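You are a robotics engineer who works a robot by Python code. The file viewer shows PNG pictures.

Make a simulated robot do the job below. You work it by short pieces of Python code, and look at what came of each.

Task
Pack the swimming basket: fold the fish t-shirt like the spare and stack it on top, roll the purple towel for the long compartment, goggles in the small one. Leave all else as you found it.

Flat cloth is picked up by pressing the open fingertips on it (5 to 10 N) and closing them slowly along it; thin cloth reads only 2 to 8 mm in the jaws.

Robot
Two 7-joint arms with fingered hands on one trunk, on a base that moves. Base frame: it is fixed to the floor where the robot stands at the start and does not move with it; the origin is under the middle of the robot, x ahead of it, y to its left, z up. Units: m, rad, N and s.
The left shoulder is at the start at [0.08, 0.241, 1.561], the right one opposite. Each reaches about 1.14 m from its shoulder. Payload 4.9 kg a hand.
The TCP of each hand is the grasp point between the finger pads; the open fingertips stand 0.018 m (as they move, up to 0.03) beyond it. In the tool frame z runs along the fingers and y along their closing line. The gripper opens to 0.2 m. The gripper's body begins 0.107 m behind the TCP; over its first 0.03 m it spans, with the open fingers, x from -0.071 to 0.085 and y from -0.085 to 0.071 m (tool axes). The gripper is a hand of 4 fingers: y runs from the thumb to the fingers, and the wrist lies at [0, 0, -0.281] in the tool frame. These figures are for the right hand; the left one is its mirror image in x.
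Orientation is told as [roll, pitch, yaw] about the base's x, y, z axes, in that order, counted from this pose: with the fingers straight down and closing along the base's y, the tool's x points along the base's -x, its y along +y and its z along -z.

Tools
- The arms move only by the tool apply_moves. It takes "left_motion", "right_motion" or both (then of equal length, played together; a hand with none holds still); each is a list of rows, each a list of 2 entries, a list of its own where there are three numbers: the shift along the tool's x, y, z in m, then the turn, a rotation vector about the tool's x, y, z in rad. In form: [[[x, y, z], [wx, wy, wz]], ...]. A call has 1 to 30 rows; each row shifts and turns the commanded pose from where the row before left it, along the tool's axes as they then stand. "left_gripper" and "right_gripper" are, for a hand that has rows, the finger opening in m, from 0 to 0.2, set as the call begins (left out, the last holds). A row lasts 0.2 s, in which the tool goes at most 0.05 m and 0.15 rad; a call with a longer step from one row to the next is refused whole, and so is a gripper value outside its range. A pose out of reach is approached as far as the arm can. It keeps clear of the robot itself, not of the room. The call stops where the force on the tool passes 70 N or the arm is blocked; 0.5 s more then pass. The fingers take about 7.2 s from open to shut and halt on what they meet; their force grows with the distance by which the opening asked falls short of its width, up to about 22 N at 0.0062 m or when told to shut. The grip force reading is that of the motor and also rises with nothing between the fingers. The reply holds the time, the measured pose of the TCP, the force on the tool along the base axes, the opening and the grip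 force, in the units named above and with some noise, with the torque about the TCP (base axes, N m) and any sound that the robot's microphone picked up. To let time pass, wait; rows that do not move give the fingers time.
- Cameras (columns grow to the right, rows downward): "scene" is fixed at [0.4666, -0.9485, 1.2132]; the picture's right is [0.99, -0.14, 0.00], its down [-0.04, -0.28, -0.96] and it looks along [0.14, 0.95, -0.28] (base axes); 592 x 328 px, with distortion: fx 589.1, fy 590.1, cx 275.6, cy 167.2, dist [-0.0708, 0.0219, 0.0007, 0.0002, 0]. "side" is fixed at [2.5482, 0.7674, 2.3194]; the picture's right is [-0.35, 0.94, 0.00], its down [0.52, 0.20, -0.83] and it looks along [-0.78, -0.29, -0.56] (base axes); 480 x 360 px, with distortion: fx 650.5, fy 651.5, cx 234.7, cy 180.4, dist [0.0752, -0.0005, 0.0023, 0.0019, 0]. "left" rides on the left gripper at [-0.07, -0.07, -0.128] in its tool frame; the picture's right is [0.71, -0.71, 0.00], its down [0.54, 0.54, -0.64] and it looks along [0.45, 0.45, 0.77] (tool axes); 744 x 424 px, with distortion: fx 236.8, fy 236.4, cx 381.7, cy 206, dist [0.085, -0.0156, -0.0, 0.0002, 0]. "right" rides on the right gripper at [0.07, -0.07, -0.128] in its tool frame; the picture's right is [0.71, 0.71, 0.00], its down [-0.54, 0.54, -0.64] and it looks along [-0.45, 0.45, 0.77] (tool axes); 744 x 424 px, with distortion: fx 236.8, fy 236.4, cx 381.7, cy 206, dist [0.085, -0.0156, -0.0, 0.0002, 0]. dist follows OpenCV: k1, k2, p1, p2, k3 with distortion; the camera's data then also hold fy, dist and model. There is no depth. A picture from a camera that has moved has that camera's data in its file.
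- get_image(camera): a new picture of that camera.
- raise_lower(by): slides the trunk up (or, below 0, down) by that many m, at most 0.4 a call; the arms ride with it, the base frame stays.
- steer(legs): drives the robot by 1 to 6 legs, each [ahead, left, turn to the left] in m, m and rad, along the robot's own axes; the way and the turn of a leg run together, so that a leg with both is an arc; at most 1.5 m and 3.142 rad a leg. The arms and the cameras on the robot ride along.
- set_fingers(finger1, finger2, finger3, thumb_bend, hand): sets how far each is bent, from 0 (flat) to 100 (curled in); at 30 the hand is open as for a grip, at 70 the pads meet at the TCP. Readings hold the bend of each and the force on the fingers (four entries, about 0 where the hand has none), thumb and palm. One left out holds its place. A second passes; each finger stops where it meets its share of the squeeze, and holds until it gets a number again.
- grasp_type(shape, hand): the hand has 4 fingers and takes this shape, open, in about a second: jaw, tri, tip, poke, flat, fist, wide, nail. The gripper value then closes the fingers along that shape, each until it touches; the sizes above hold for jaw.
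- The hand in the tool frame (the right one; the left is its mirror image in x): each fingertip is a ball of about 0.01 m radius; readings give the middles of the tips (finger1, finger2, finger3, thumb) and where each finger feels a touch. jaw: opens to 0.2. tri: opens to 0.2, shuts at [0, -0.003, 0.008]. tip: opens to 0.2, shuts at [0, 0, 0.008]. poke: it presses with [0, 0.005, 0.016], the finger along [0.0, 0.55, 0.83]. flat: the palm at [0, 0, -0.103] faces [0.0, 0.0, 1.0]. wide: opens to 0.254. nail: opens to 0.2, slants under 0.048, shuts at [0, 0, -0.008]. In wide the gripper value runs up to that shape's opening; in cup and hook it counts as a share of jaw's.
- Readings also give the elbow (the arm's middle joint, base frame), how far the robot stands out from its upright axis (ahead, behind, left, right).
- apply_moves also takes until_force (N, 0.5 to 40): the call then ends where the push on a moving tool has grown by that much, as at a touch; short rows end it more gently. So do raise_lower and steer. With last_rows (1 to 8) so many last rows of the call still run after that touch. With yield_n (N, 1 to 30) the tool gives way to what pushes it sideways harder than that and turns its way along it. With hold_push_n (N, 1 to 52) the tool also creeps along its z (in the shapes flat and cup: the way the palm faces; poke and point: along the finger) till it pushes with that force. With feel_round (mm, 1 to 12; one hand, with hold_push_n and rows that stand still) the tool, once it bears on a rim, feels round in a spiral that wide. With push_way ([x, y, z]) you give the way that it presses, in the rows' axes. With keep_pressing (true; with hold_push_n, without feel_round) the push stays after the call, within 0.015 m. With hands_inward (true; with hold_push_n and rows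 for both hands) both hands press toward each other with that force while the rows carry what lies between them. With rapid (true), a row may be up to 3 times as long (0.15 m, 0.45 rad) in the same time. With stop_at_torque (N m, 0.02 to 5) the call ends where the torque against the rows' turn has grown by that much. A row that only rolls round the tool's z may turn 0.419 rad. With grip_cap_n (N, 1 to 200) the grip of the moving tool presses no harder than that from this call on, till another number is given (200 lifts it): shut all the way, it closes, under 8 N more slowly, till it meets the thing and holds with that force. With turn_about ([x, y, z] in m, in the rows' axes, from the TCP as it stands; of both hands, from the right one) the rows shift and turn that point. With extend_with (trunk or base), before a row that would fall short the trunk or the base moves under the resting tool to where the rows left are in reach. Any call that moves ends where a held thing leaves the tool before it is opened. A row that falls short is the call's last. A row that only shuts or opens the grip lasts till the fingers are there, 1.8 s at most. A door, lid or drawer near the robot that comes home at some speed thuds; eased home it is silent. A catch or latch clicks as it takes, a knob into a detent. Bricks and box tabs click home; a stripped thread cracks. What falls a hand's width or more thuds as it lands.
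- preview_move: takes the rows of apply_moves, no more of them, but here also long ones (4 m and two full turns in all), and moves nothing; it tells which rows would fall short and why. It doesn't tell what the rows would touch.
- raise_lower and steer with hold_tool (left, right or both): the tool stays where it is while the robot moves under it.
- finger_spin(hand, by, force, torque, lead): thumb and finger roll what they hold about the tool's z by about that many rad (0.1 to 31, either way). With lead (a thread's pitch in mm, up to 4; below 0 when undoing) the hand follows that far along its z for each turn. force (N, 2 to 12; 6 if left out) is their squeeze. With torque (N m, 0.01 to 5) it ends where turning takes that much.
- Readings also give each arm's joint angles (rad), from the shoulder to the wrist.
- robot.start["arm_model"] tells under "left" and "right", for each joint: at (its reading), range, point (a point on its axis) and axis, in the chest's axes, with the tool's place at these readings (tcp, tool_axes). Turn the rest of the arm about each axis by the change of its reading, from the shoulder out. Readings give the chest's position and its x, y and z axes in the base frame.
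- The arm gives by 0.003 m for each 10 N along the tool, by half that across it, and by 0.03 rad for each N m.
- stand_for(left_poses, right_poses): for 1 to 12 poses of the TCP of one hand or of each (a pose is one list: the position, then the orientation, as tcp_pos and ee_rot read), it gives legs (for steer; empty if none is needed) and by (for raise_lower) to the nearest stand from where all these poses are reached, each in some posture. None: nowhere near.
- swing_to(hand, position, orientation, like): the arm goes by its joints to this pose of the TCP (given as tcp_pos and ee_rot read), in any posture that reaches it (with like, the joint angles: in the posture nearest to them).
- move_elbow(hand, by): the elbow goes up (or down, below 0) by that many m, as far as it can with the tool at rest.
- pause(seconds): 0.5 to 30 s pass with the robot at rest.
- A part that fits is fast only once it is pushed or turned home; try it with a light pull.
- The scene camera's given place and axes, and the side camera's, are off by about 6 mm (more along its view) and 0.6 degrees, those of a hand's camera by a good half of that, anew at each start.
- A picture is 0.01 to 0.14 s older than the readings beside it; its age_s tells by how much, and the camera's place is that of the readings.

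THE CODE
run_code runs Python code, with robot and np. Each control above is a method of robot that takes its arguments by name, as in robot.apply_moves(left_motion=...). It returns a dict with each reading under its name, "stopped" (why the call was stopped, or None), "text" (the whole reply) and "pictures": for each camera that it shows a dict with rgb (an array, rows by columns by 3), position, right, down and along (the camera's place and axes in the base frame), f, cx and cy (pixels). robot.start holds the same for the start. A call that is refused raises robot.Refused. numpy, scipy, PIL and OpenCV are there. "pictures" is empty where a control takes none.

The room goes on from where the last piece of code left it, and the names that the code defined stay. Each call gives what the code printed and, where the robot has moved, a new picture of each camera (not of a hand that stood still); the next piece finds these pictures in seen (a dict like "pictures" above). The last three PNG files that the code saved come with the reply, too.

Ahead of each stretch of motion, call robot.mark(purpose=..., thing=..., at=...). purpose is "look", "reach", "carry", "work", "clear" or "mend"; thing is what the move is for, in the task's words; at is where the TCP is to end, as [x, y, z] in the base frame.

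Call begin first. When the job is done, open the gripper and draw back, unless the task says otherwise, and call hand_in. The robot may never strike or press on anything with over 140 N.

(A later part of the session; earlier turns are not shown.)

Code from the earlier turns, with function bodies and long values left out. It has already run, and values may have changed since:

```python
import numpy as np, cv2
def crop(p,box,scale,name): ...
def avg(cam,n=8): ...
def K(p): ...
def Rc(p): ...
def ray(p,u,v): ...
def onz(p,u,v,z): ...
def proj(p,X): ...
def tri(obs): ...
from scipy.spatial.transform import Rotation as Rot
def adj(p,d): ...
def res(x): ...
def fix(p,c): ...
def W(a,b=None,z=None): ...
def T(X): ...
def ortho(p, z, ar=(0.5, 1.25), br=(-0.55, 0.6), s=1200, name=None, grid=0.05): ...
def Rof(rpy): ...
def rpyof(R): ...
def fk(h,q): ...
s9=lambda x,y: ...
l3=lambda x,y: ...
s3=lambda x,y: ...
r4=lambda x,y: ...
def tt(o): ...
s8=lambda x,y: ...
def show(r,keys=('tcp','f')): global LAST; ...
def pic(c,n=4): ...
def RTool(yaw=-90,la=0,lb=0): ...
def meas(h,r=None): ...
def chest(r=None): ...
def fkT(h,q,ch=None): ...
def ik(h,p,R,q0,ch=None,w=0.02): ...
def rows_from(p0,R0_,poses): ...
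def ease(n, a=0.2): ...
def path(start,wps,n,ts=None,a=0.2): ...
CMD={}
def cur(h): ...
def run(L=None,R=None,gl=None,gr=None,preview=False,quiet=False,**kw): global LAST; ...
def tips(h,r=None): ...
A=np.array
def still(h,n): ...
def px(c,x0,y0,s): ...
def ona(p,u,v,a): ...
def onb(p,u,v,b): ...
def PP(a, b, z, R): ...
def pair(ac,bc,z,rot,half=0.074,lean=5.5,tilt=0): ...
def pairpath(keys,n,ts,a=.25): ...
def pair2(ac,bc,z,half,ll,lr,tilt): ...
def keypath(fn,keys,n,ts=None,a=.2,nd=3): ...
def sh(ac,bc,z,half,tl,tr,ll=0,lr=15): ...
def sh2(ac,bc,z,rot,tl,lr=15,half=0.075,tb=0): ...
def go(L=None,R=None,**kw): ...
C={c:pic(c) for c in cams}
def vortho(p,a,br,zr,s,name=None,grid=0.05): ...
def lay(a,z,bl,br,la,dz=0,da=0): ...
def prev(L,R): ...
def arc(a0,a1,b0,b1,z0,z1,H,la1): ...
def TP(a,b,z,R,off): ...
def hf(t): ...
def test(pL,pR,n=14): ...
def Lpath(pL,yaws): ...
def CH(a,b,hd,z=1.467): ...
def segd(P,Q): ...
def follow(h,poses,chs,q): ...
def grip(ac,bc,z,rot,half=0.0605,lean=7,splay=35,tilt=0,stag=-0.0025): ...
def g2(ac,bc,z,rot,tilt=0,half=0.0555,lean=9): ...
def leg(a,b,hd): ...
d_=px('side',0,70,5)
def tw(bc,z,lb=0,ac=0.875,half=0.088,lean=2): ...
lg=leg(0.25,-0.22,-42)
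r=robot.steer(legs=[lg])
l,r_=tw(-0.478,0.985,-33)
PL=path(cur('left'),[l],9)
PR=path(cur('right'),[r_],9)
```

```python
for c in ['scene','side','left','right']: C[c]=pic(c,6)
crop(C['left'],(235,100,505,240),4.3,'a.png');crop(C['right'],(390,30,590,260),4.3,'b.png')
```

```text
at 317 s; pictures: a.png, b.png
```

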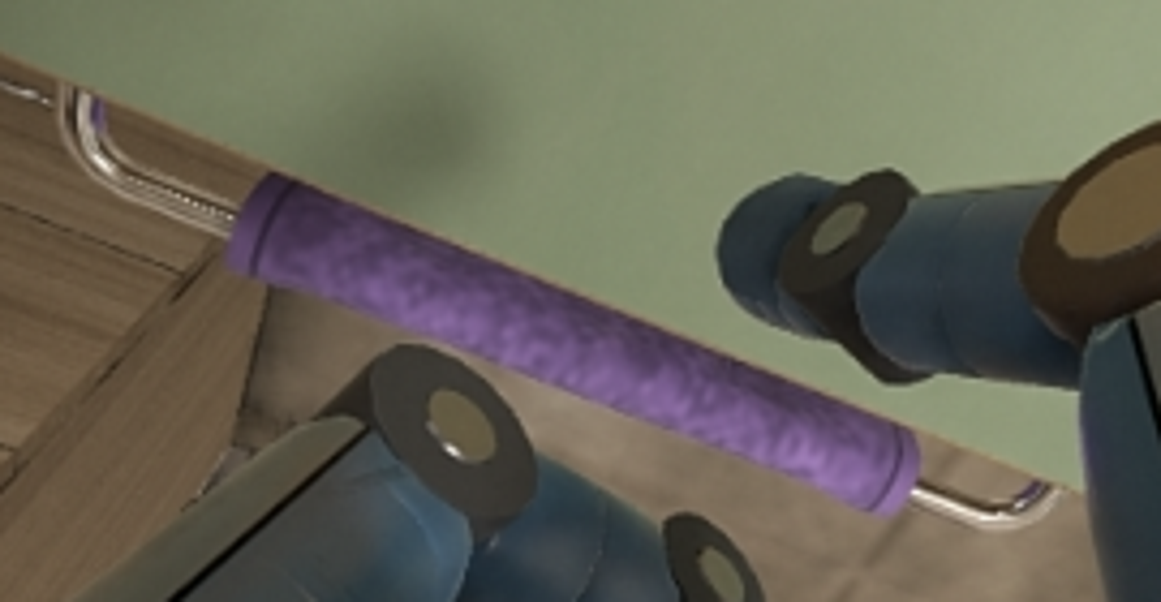

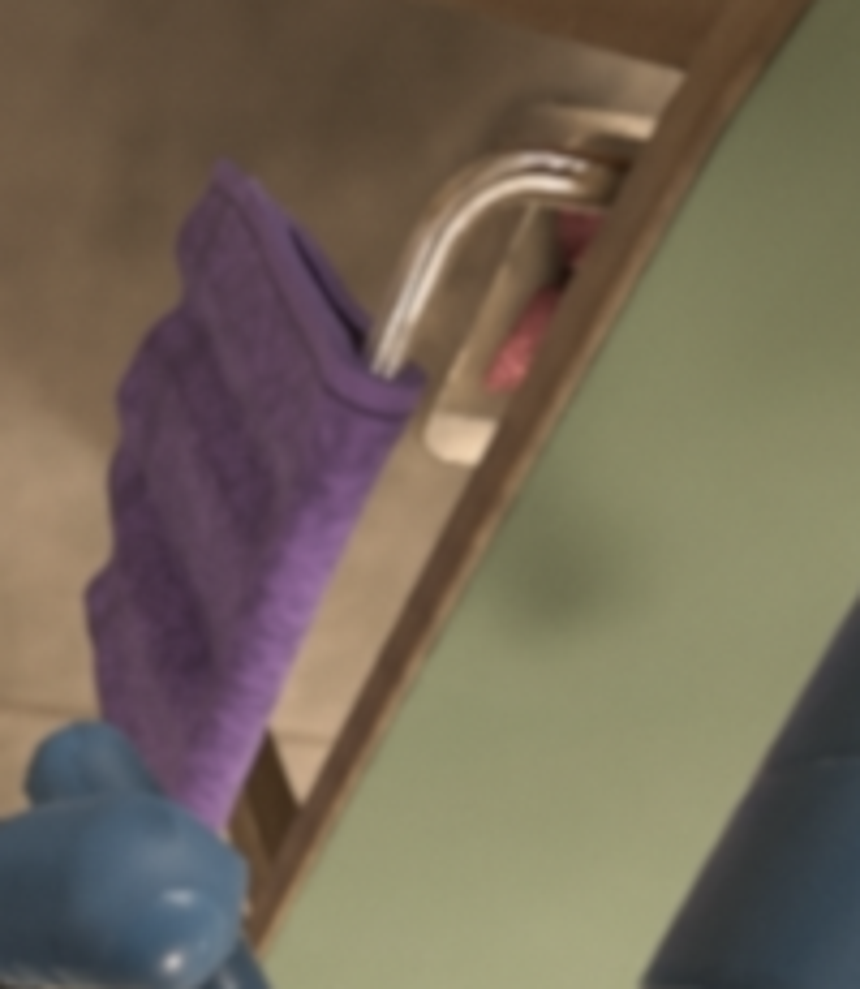

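```python
l_=px('left',235,100,4.3);r_=px('right',390,30,4.3);s_=px('scene',390,230,5.5);d_=px('side',110,215,7.5)
print('rail near',tt([l_(232,222),r_(388,372),s_(383,414),d_(307,155)]))
print('rail near LR',tt([l_(232,222),r_(388,372)]))
print('rail far',tt([l_(915,492),s_(1035,188),d_(224,538)]))
for p in [(100,92),(280,170),(600,302),(915,428),(1060,487)]: print('edge L',T(onz(*l_(*p),0.799)).round(4))
for p in [(665,240),(560,420),(420,670),(280,930)]: print('edge R (green)',T(onz(*r_(*p),0.801)).round(4))
for p in [(225,262),(560,388),(885,516)]: print('towel outer',T(onz(*l_(*p),0.772)).round(4))
for p in [(425,378),(330,580),(230,810)]: print('towel inner',T(onz(*r_(*p),0.776)).round(4))
print('towel end',ona(*r_(222,160),0.742).round(3))
```

```text
rail near (array([ 0.7416, -0.4717,  0.7692]), [array([-1.4,  2.8]), array([ 0.9, -2.6]), array([-2.4, -3.6]), array([-0.2,  2. ])])
rail near LR (array([ 0.7439, -0.4691,  0.7662]), [array([1.2, 1.2]), array([ 1.4, -1.4])])
rail far (array([ 1.018 , -0.4718,  0.7706]), [array([-2.1,  3. ]), array([-3.7, -1.7]), array([-0.1,  1.7])])
edge L [ 0.7085 -0.4253  0.799 ]
edge L [ 0.7604 -0.426   0.799 ]
edge L [ 0.866  -0.4255  0.799 ]
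edge L [ 0.9858 -0.4245  0.799 ]
edge L [ 1.0459 -0.4247  0.799 ]
edge R (green) [ 0.6944 -0.4286  0.801 ]
edge R (green) [ 0.7431 -0.4296  0.801 ]
edge R (green) [ 0.8353 -0.4303  0.801 ]
edge R (green) [ 0.9808 -0.4308  0.801 ]
towel outer [ 0.7438 -0.4808  0.772 ]
towel outer [ 0.8696 -0.4789  0.772 ]
towel outer [ 1.0127 -0.4796  0.772 ]
towel inner [ 0.7435 -0.4623  0.776 ]
towel inner [ 0.817  -0.4638  0.776 ]
towel inner [ 0.9339 -0.4637  0.776 ]
towel end [ 0.742 -0.467  0.455]
at 317 s; pictures: none, as the robot has not moved
```

```python
print('far end outer',ona(*d_(245,935),1.012).round(3),'inner',ona(*d_(272,925),1.012).round(3))
def tw(bc,z,lb=0,ac=0.878,half=0.088,lean=2):
    X=Rot.from_euler('x',-lb,degrees=True).as_matrix()
    return PP(ac+half,bc,z,X@RTool(180,lean)),PP(ac-half,bc,z,X@RTool(0,-lean))
l,r_=tw(-0.479,0.965,-33)
PL=path(cur('left'),[l],9);PR=path(cur('right'),[r_],9)
r=go(PL,PR)
r=robot.raise_lower(by=-0.13);CMD.clear();show(r);print(tips('left')[[1,3]],tips('right')[[1,3]],T(r['right_elbow']),r['left_bend'],r['right_bend'])
for c in ['scene','side','left','right']: C[c]=pic(c,4)
crop(C['scene'],(390,150,592,328),5,'a.png');vortho(C['side'],0.966,(-0.58,-0.38),(0.70,0.92),4000,'b.png',0.02)
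```

```text
far end outer [ 1.012 -0.483  0.515] inner [ 1.012 -0.469  0.522]
t 319.6 stopped None
left T [ 0.9654 -0.4824  0.9718] rpyT [ -33.1   -2.  -178.7] F [ 0.6 -1.   0.8] w 0.0616 gf 0.1 ff [0.1, 0.1, 0.1, 0.1, 0.0, 0.0]
right T [ 0.7902 -0.4829  0.9717] rpyT [32.8 -1.7 -1.2] F [-0.4 -0.4 -0.7] w 0.1319 gf 0.0 ff [0.0, 0.1, 0.0, 0.0, 0.0, 0.0]
["left joints allow a turn about the tool's z of: [2.793, -3.142]", "right joints allow a turn about the tool's z of: [4.712, -1.745]"]
t 321.8 stopped None
left T [ 0.9658 -0.4824  0.8425] rpyT [ -33.    -1.9 -178.8] F [-0.  -0.9 -0.1] w 0.0616 gf 0.0 ff [0.0, 0.1, 0.1, 0.0, 0.0, 0.0]
right T [ 0.7899 -0.4823  0.8421] rpyT [32.8 -1.7 -1.3] F [ 1.  -0.4  0.7] w 0.1319 gf 0.0 ff [0.1, 0.0, 0.1, 0.0, 0.0, 0.1]
[[ 0.9648 -0.5135  0.8134]
 [ 0.9657 -0.4531  0.8521]] [[ 0.7906 -0.453   0.8521]
 [ 0.7896 -0.5128  0.8126]] [ 0.3967 -0.786   1.153 ] [100.0, 57.0, 0.0, 62.0] [6.0, 62.0, 100.0, 57.0]
at 322 s; pictures: scene, right, left, side, a.png, b.png
```

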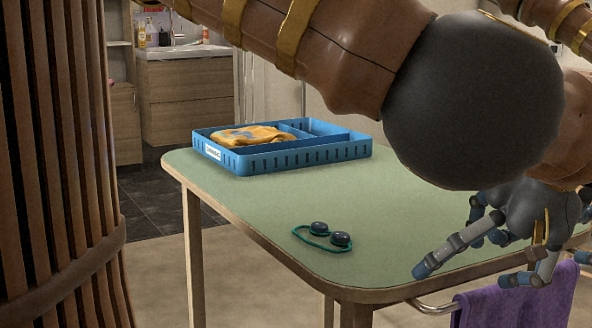

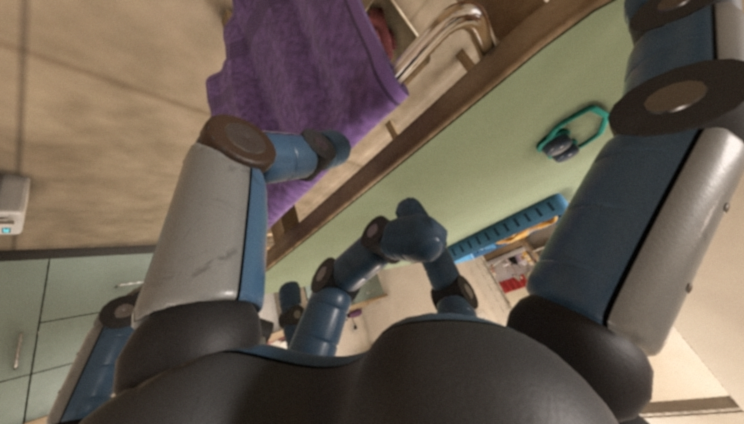

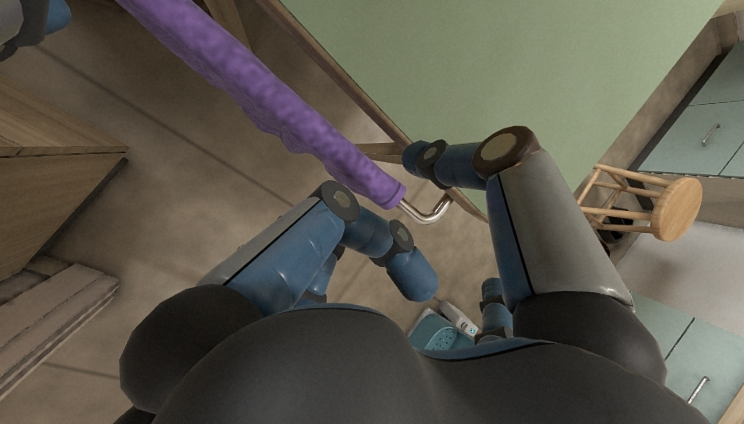

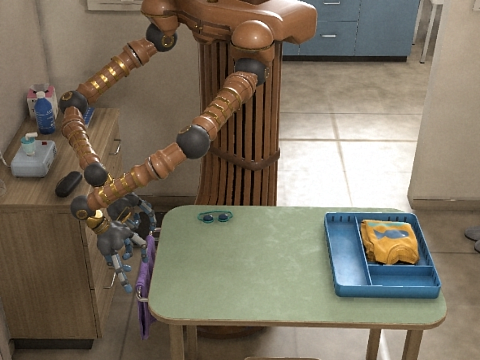

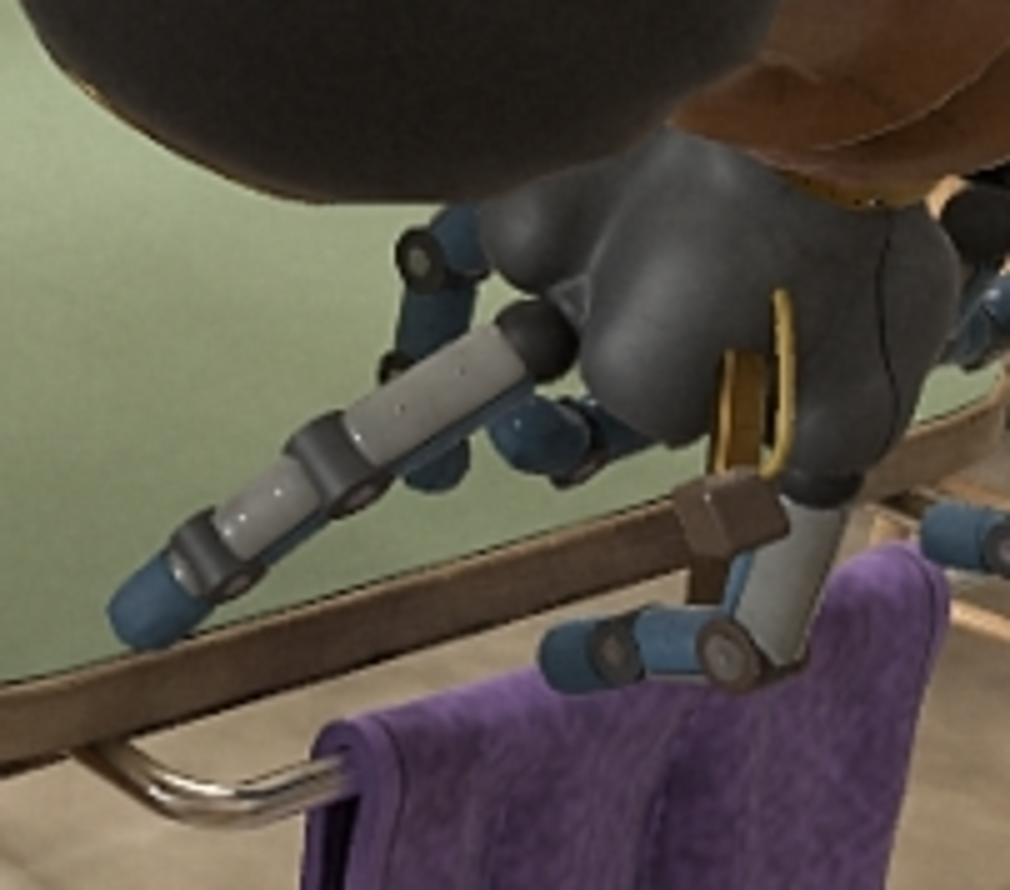

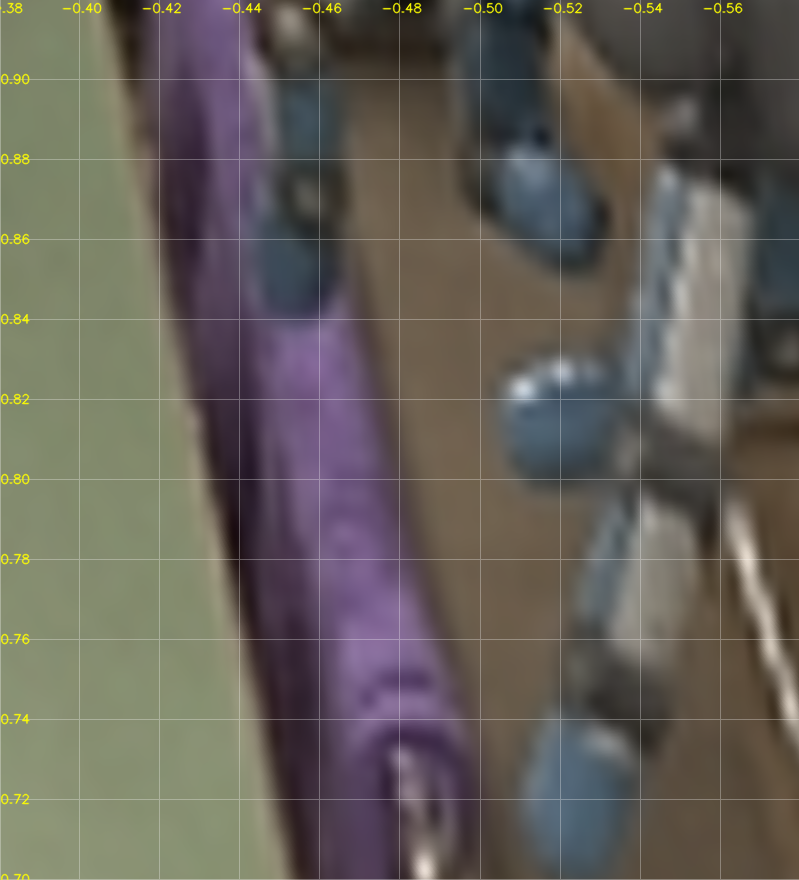

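```python
crop(C['right'],(340,0,520,130),6,'a.png');crop(C['left'],(350,150,480,240),8,'b.png')
```

```text
at 322 s; pictures: a.png, b.png
```

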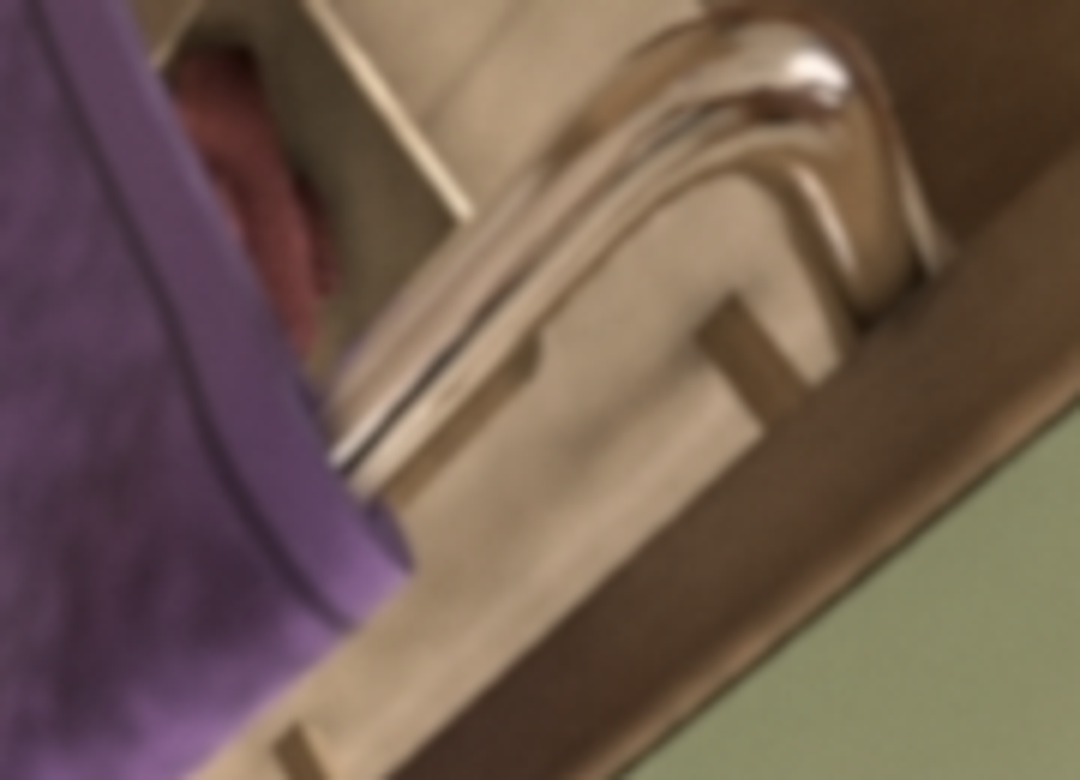

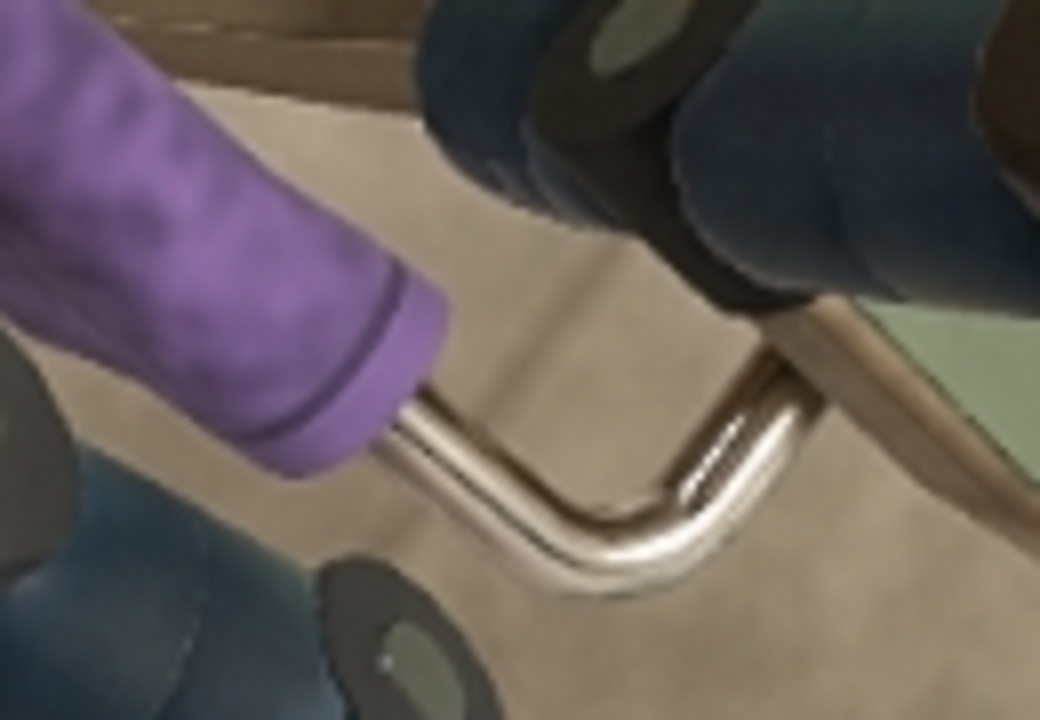

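```python
r_=px('right',340,0,6);l_=px('left',350,150,8)
def rayT(o): return T(o[0]['position']),T(ray(*o))
A_=[];b_=[]
for o in [r_(350,445),r_(500,285),l_(400,420),l_(480,485)]:
    p,d=rayT(o);n=A([-d[2],d[1]]);n/=np.linalg.norm(n);A_.append(n);b_.append(n@p[1:]);print(p.round(3),onb(*o,-0.4705).round(4))
print(np.linalg.lstsq(A(A_),A(b_),rcond=None)[0])
print('rail edges',onb(*r_(470,232),-0.4705).round(4),onb(*r_(535,325),-0.4705).round(4),'towel top',onb(*r_(412,570),-0.4705).round(4))
print('table edge',T(onz(*r_(800,625),0.801)).round(4),T(onz(*l_(950,400),0.801)).round(4))
```

```text
[ 0.715 -0.609  0.912] [ 0.7429 -0.4705  0.7653]
[ 0.715 -0.609  0.912] [ 0.7203 -0.4705  0.7659]
[ 0.901 -0.494  0.99 ] [ 1.0079 -0.4705  0.7884]
[ 0.901 -0.494  0.99 ] [ 1.021  -0.4705  0.7905]
[-0.4672  0.7622]
rail edges [ 0.7199 -0.4705  0.7568] [ 0.7196 -0.4705  0.774 ] towel top [ 0.7438 -0.4705  0.7863]
table edge [ 0.7155 -0.43    0.801 ] [ 1.0618 -0.425   0.801 ]
at 322 s; pictures: none, as the robot has not moved
```

```python
robot.mark(purpose='reach',thing='purple towel',at=list(W(0.79,-0.476,0.773)))
l1,r1=tw(-0.474,0.80,-33);l2,r2=tw(-0.472,0.7655,-33)
r=run(path(cur('left'),[l1,l2],9),path(cur('right'),[r1,r2],9),until_force=8)
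print(tips('left')[[1,3]],tips('right')[[1,3]],T(r['right_elbow']))
for c in ['scene','side','left','right']: C[c]=pic(c,3)
crop(C['scene'],(400,200,592,328),5.5,'a.png');crop(C['left'],(250,50,550,300),3.5,'b.png');crop(C['right'],(250,50,550,300),3.5,'c.png')
```

```text
t 325.4 stopped None
left T [ 0.9667 -0.4766  0.7718] rpyT [ -32.9   -1.6 -178.8] F [ 0.4 -2.   1.2] w 0.0616 gf 0.1 ff [0.0, 0.1, 0.0, 0.0, 0.1, 0.0]
right T [ 0.7894 -0.4771  0.7716] rpyT [33.  -1.6 -0.8] F [0.1 0.2 0.8] w 0.1319 gf 0.2 ff [0.1, 0.8, 0.0, 0.0, 0.0, 0.0]
["left joints allow a turn about the tool's z of: [2.793, -3.142]", "right joints allow a turn about the tool's z of: [4.363, -1.571]"]
[[ 0.9658 -0.5077  0.7428]
 [ 0.9666 -0.4473  0.7813]] [[ 0.7898 -0.4478  0.7817]
 [ 0.7893 -0.5075  0.742 ]] [ 0.3985 -0.7623  1.118 ]
at 325 s; pictures: scene, right, left, side, a.png, b.png, c.png
```

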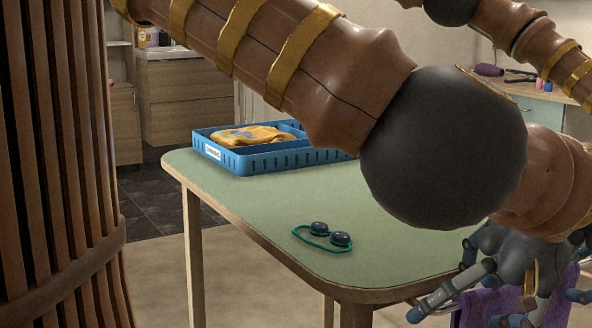

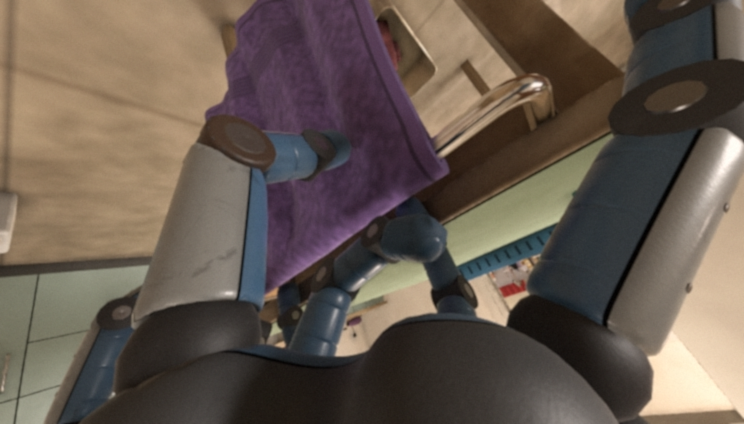

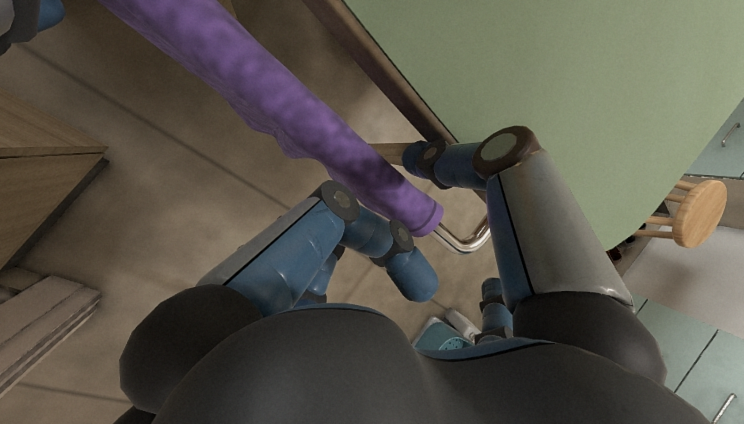

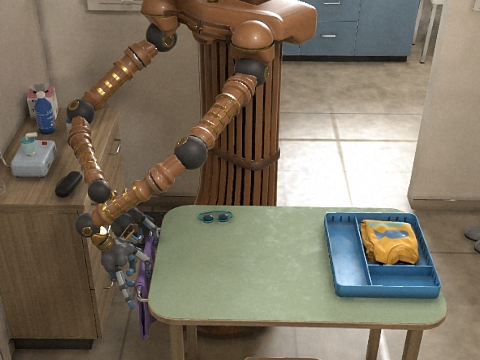

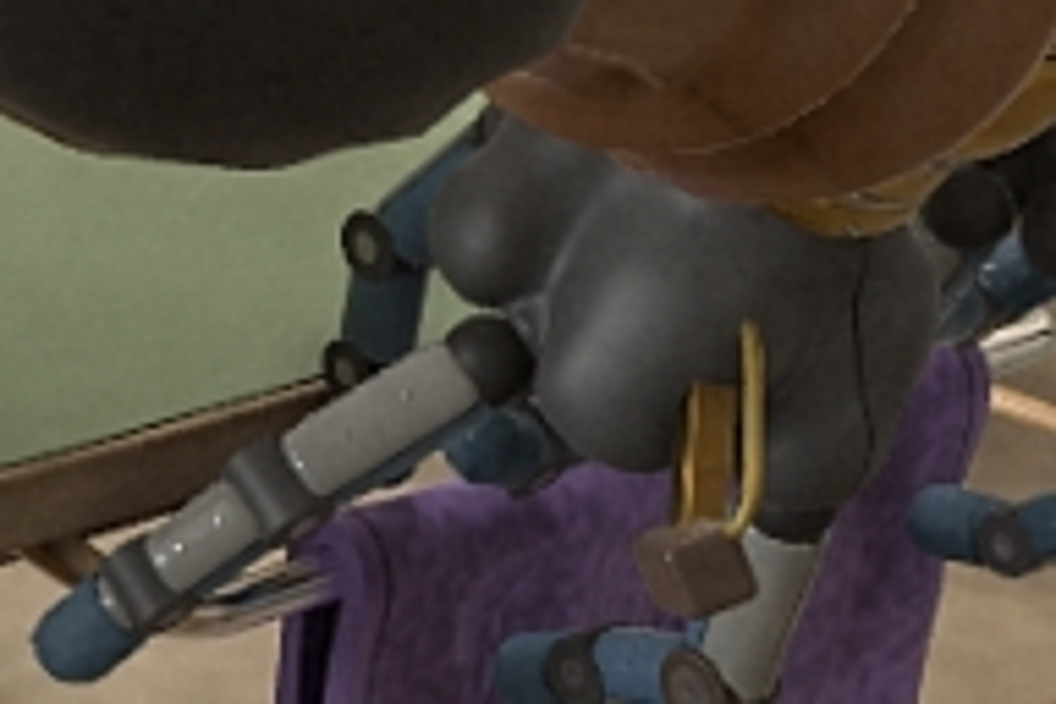

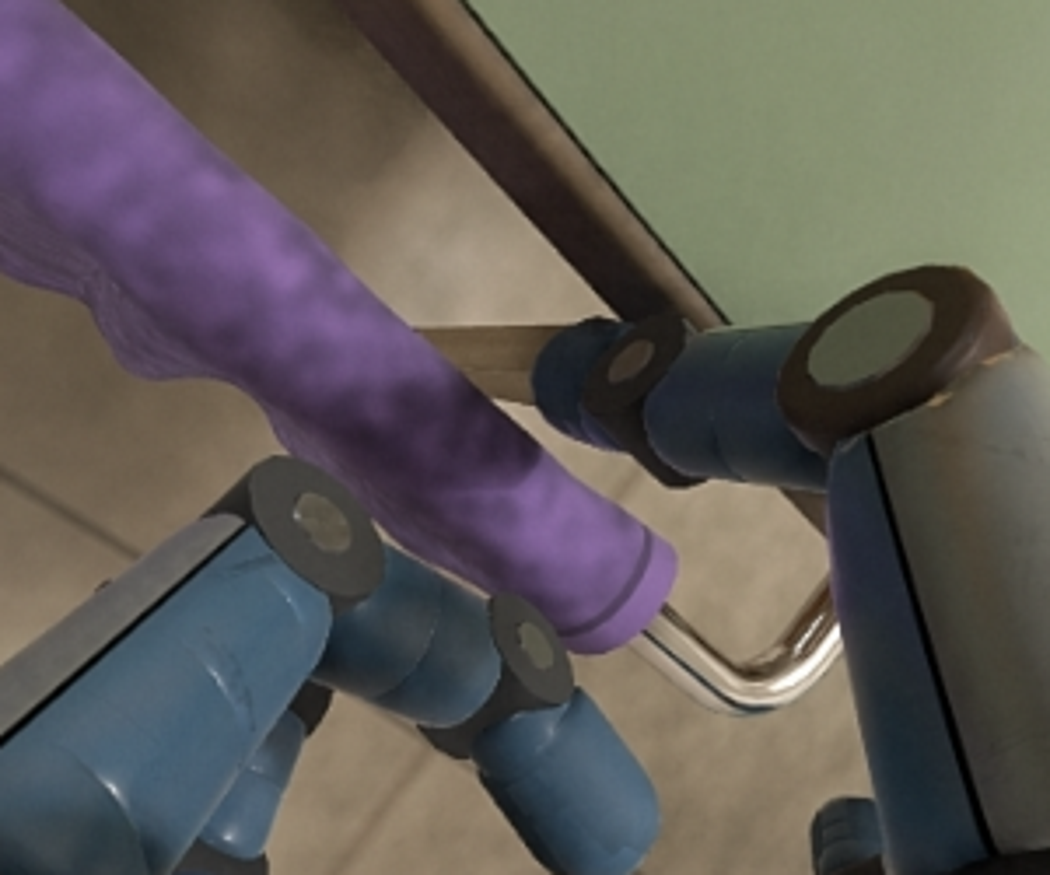

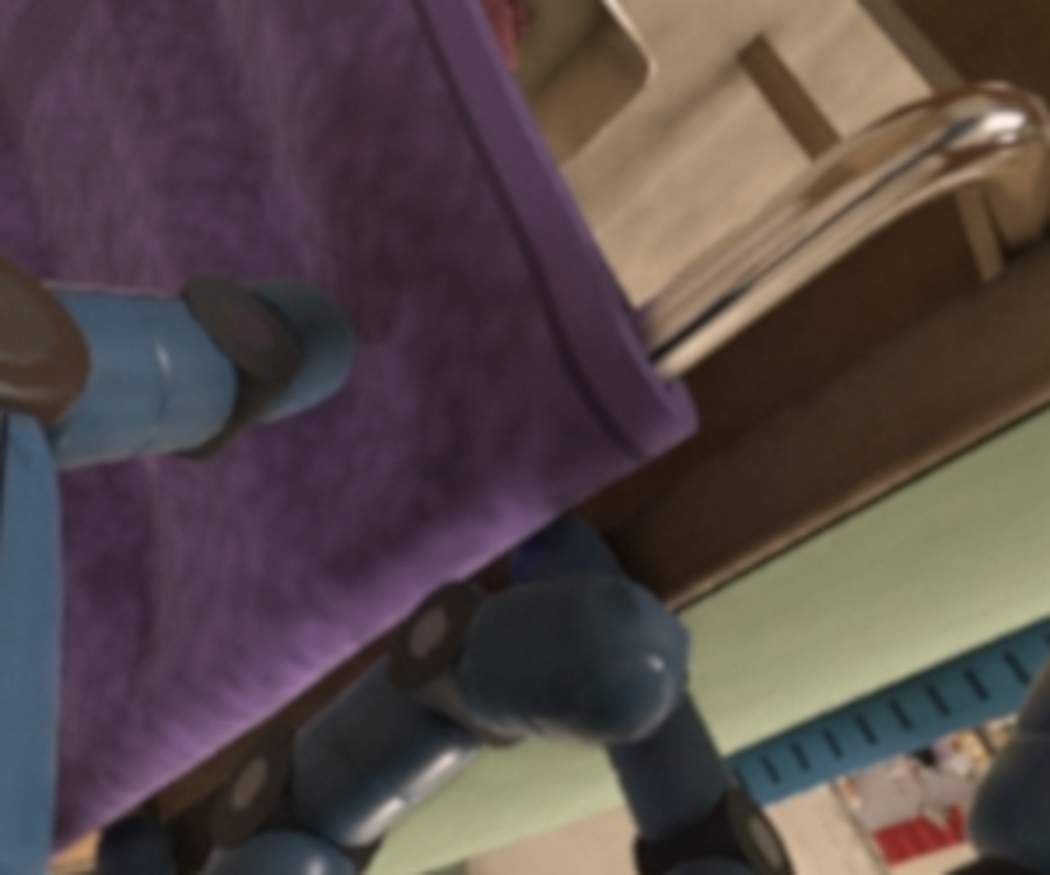

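```python
r=robot.set_fingers(hand='right',finger2=72,thumb_bend=72)
r=robot.set_fingers(hand='left',finger2=72,thumb_bend=72);show(r);print(r['left_bend'],r['right_bend'])
tl=tips('left');tr=tips('right');print(tl[[1,3]],tr[[1,3]],np.linalg.norm(tl[1]-tl[3]),np.linalg.norm(tr[1]-tr[3]))
for c in ['left','right']: C[c]=pic(c,3)
crop(C['left'],(250,50,550,300),3.5,'b.png');crop(C['right'],(250,50,550,300),3.5,'c.png')
```

```text
t 328.2 stopped None
left T [ 0.9677 -0.4732  0.7725] rpyT [ -33.2   -1.5 -178.7] F [-1.6  9.3  7.3] w 0.0597 gf 0.1 ff [0.0, 0.0, 0.0, 0.1, 0.0, 0.0]
right T [ 0.7897 -0.4787  0.7699] rpyT [32.9 -1.7 -0.8] F [-0.  -5.3  0.2] w 0.1265 gf 0.1 ff [0.1, 0.0, 0.0, 0.0, 0.0, 0.1]
[100.0, 63.0, 0.0, 70.0] [6.0, 64.0, 100.0, 70.0]
[[ 0.9679 -0.488   0.7492]
 [ 0.9678 -0.4539  0.7721]] [[ 0.7902 -0.4531  0.7761]
 [ 0.79   -0.4852  0.754 ]] 0.04110316289532956 0.038918761542474554
at 328 s; pictures: scene, right, left, side, b.png, c.png
```

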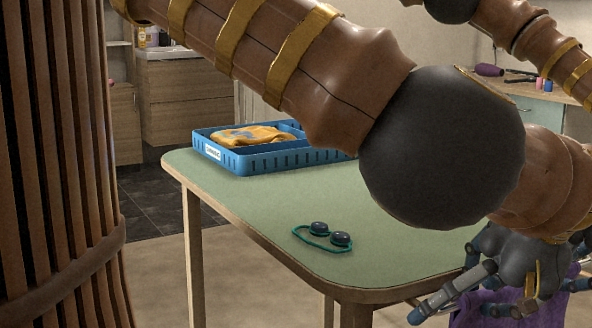

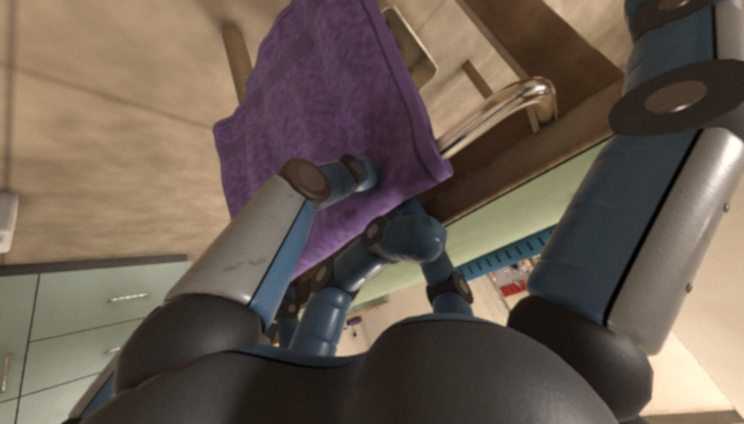

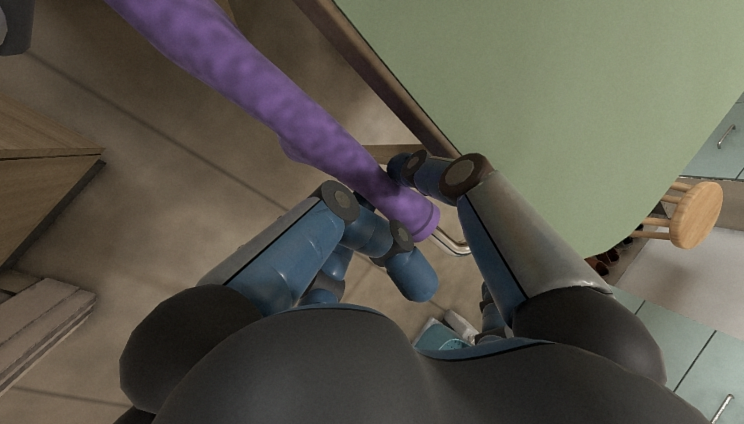

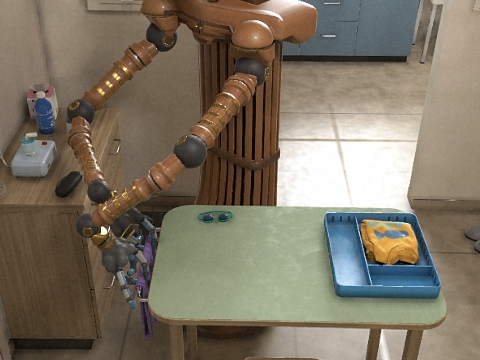

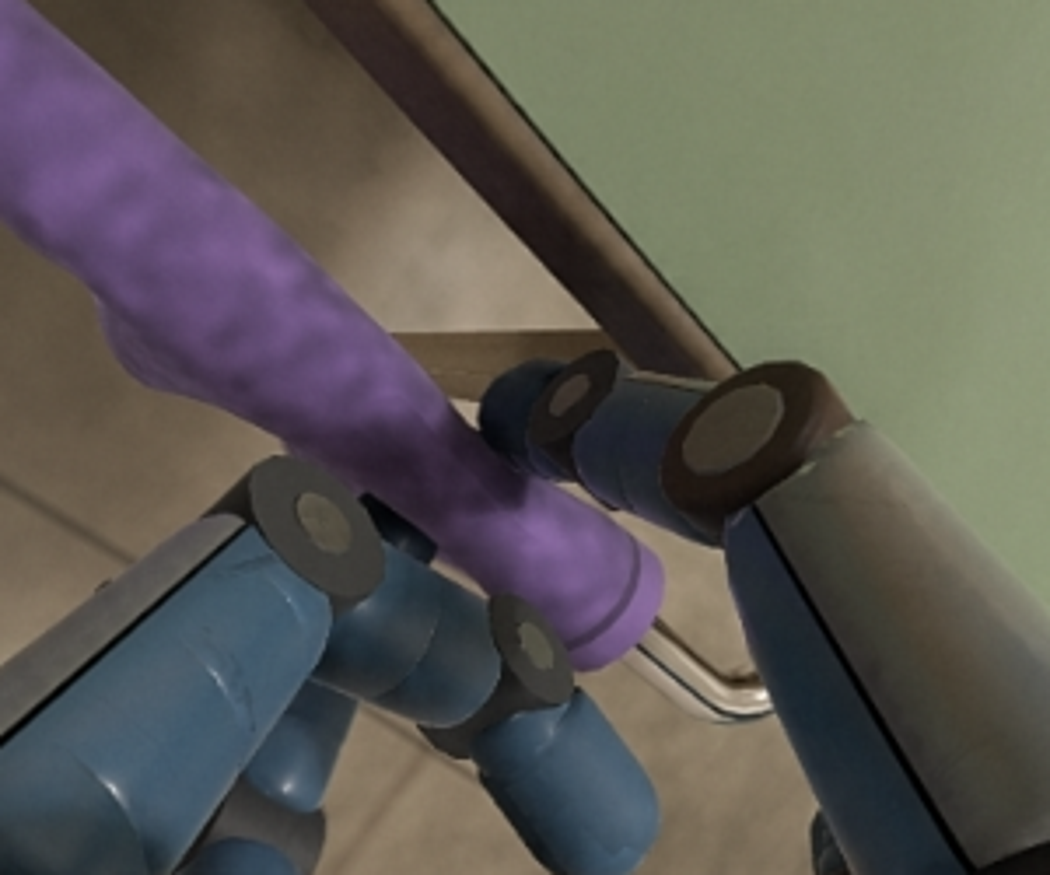

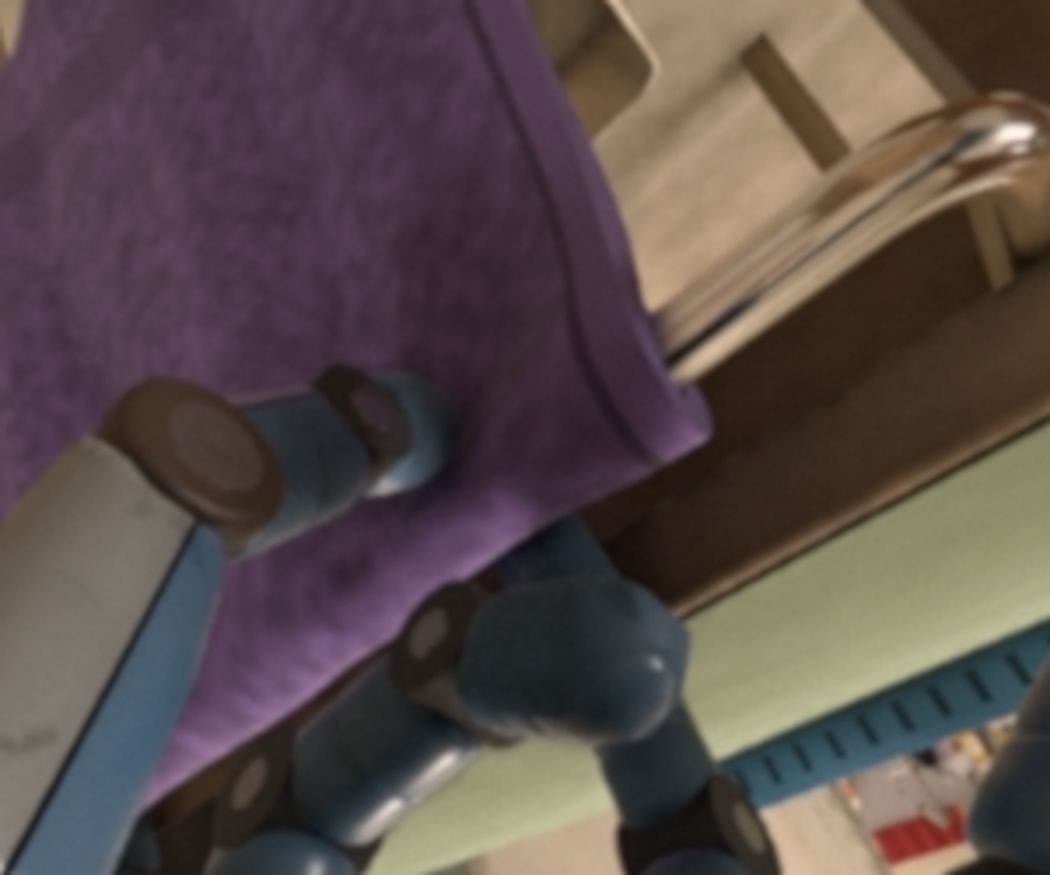

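```python
robot.mark(purpose='carry',thing='purple towel',at=list(W(0.79,-0.497,0.815)))
l1,r1=tw(-0.484,0.785,-33);l2,r2=tw(-0.492,0.808,-31)
r=run(path(cur('left'),[l1,l2],10),path(cur('right'),[r1,r2],10),until_force=32);print(r['left_bend'],r['right_bend'])
tl=tips('left');tr=tips('right');print(tl[[1,3]],tr[[1,3]],np.linalg.norm(tl[1]-tl[3]),np.linalg.norm(tr[1]-tr[3]))
for c in ['left','right','side']: C[c]=pic(c,3)
crop(C['left'],(250,50,550,300),3.5,'b.png');crop(C['right'],(250,50,550,300),3.5,'c.png')
```

```text
t 330.4 stopped stopped in row 7 (right hand): the held thing left the tool; the commanded pose is now the measured one
left T [ 0.9671 -0.492   0.7993] rpyT [ -32.2   -1.4 -178.8] F [-0.3  0.7 -2.3] w 0.0562 gf 0.0 ff [0.0, 0.0, 0.0, 0.0, 0.1, 0.0]
right T [ 0.7898 -0.4919  0.8001] rpyT [32.1 -1.7 -0.8] F [-0.2  0.4 -0.5] w 0.1254 gf 0.1 ff [0.0, 0.1, 0.1, 0.1, 0.1, 0.0]
["left joints allow a turn about the tool's z of: [2.793, -3.142]", "right joints allow a turn about the tool's z of: [4.363, -1.571]", 'stopped in row 7 (right hand): the held thing left the tool; the commanded pose is now the measured one']
[100.0, 68.0, 0.0, 70.0] [6.0, 64.0, 100.0, 72.0]
[[ 0.968  -0.4987  0.7841]
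 [ 0.9669 -0.4788  0.7986]] [[ 0.7903 -0.4663  0.8059]
 [ 0.7904 -0.4919  0.7951]] 0.024678938388836738 0.027751216189565452
at 331 s; pictures: scene, right, left, side, b.png, c.png
```

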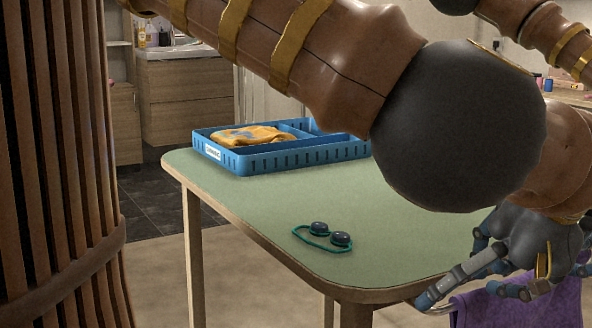

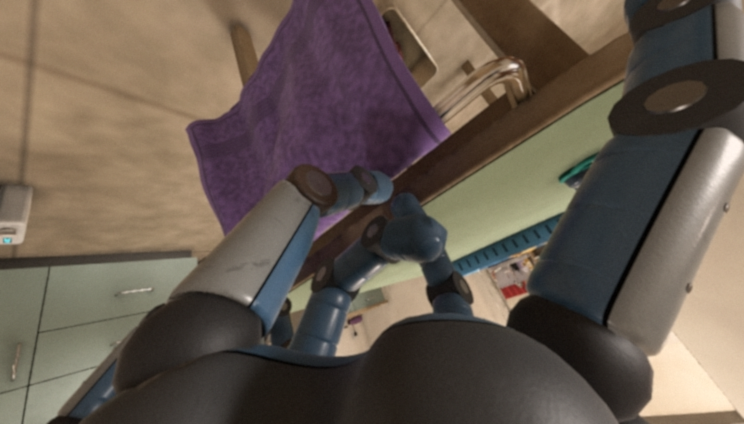

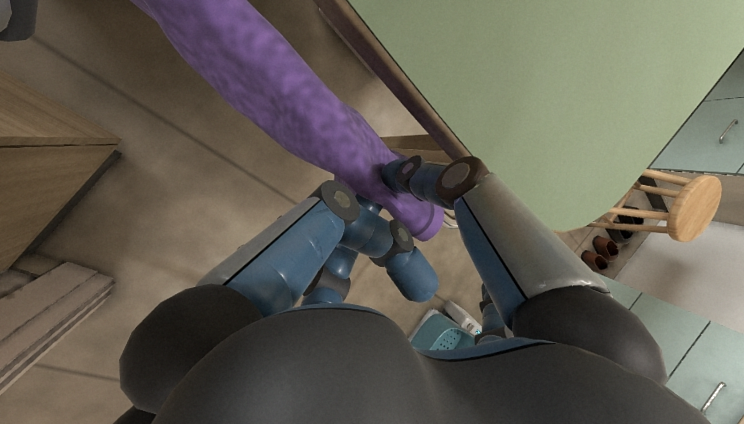

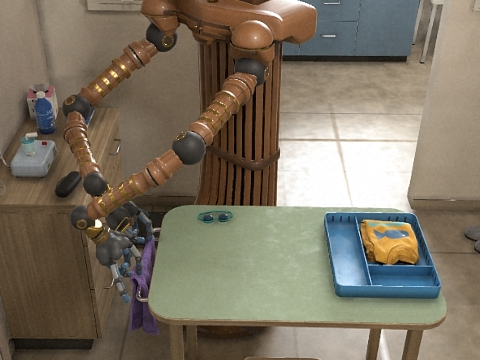

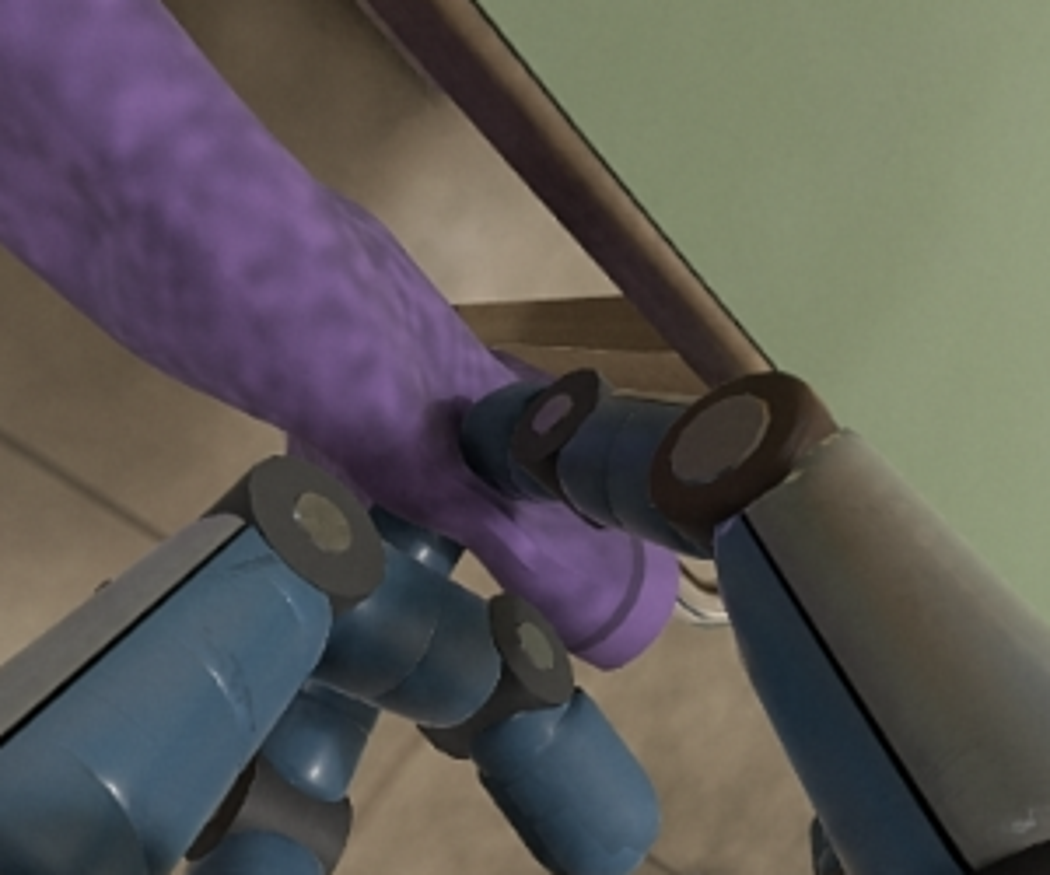

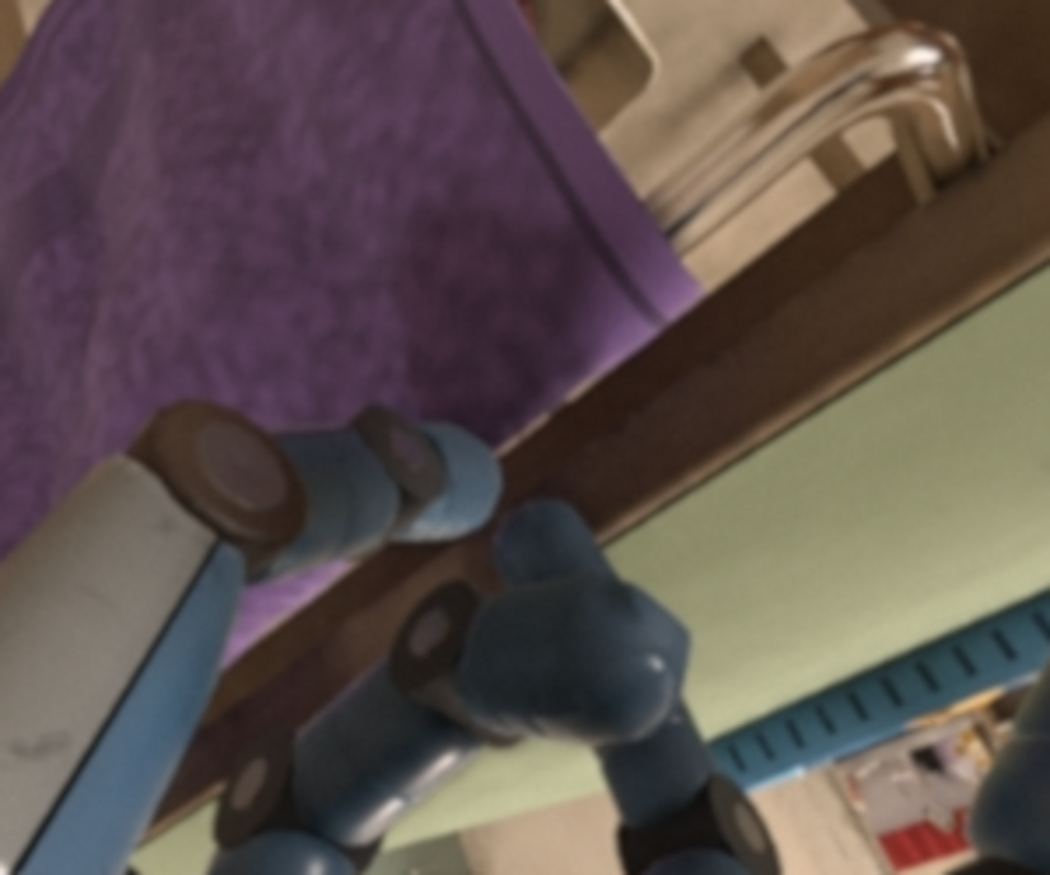

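```python
robot.mark(purpose='mend',thing='purple towel',at=list(W(0.79,-0.477,0.769)))
r=robot.set_fingers(hand='right',finger2=62,thumb_bend=58);LAST=r;CMD.pop('right',None)
r=go(None,path(cur('right'),[tw(-0.478,0.785,-33)[1],tw(-0.4735,0.7625,-33)[1]],7));print(tips('right')[[1,3]])
r=robot.set_fingers(hand='right',finger2=73,thumb_bend=74);show(r);print(r['right_bend'])
tr=tips('right');print(tr[[1,3]],np.linalg.norm(tr[1]-tr[3]))
C['right']=pic('right',3);crop(C['right'],(250,50,550,300),3.5,'c.png')
```

```text
t 334.6 stopped None
left T [ 0.967  -0.4926  0.7993] rpyT [ -32.2   -1.4 -178.8] F [-0.3  0.7 -2.4] w 0.0562 gf 0.0 ff [0.0, 0.0, 0.0, 0.0, 0.0, 0.0]
right T [ 0.79   -0.4775  0.7699] rpyT [33.  -1.7 -1.4] F [ 1.  -3.   2.4] w 0.1319 gf 2.0 ff [0.0, 3.2, 0.1, 0.0, 0.0, 0.1]
["right joints allow a turn about the tool's z of: [4.363, -1.571]"]
[[ 0.7908 -0.4482  0.7786]
 [ 0.79   -0.5081  0.7404]]
t 335.9 stopped None
left T [ 0.9672 -0.4927  0.7991] rpyT [ -32.2   -1.4 -178.8] F [-0.3  0.7 -2.4] w 0.0562 gf 0.1 ff [0.0, 0.0, 0.1, 0.0, 0.1, 0.0]
right T [ 0.7897 -0.478   0.7675] rpyT [32.8 -1.6 -1.3] F [-0.4 -5.1  1.2] w 0.1265 gf 0.0 ff [0.0, 0.0, 0.1, 0.1, 0.0, 0.1]
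[6.0, 64.0, 100.0, 70.0]
[[ 0.7908 -0.4539  0.774 ]
 [ 0.79   -0.485   0.7529]] 0.03751559675654912
at 336 s; pictures: scene, right, side, c.png
```

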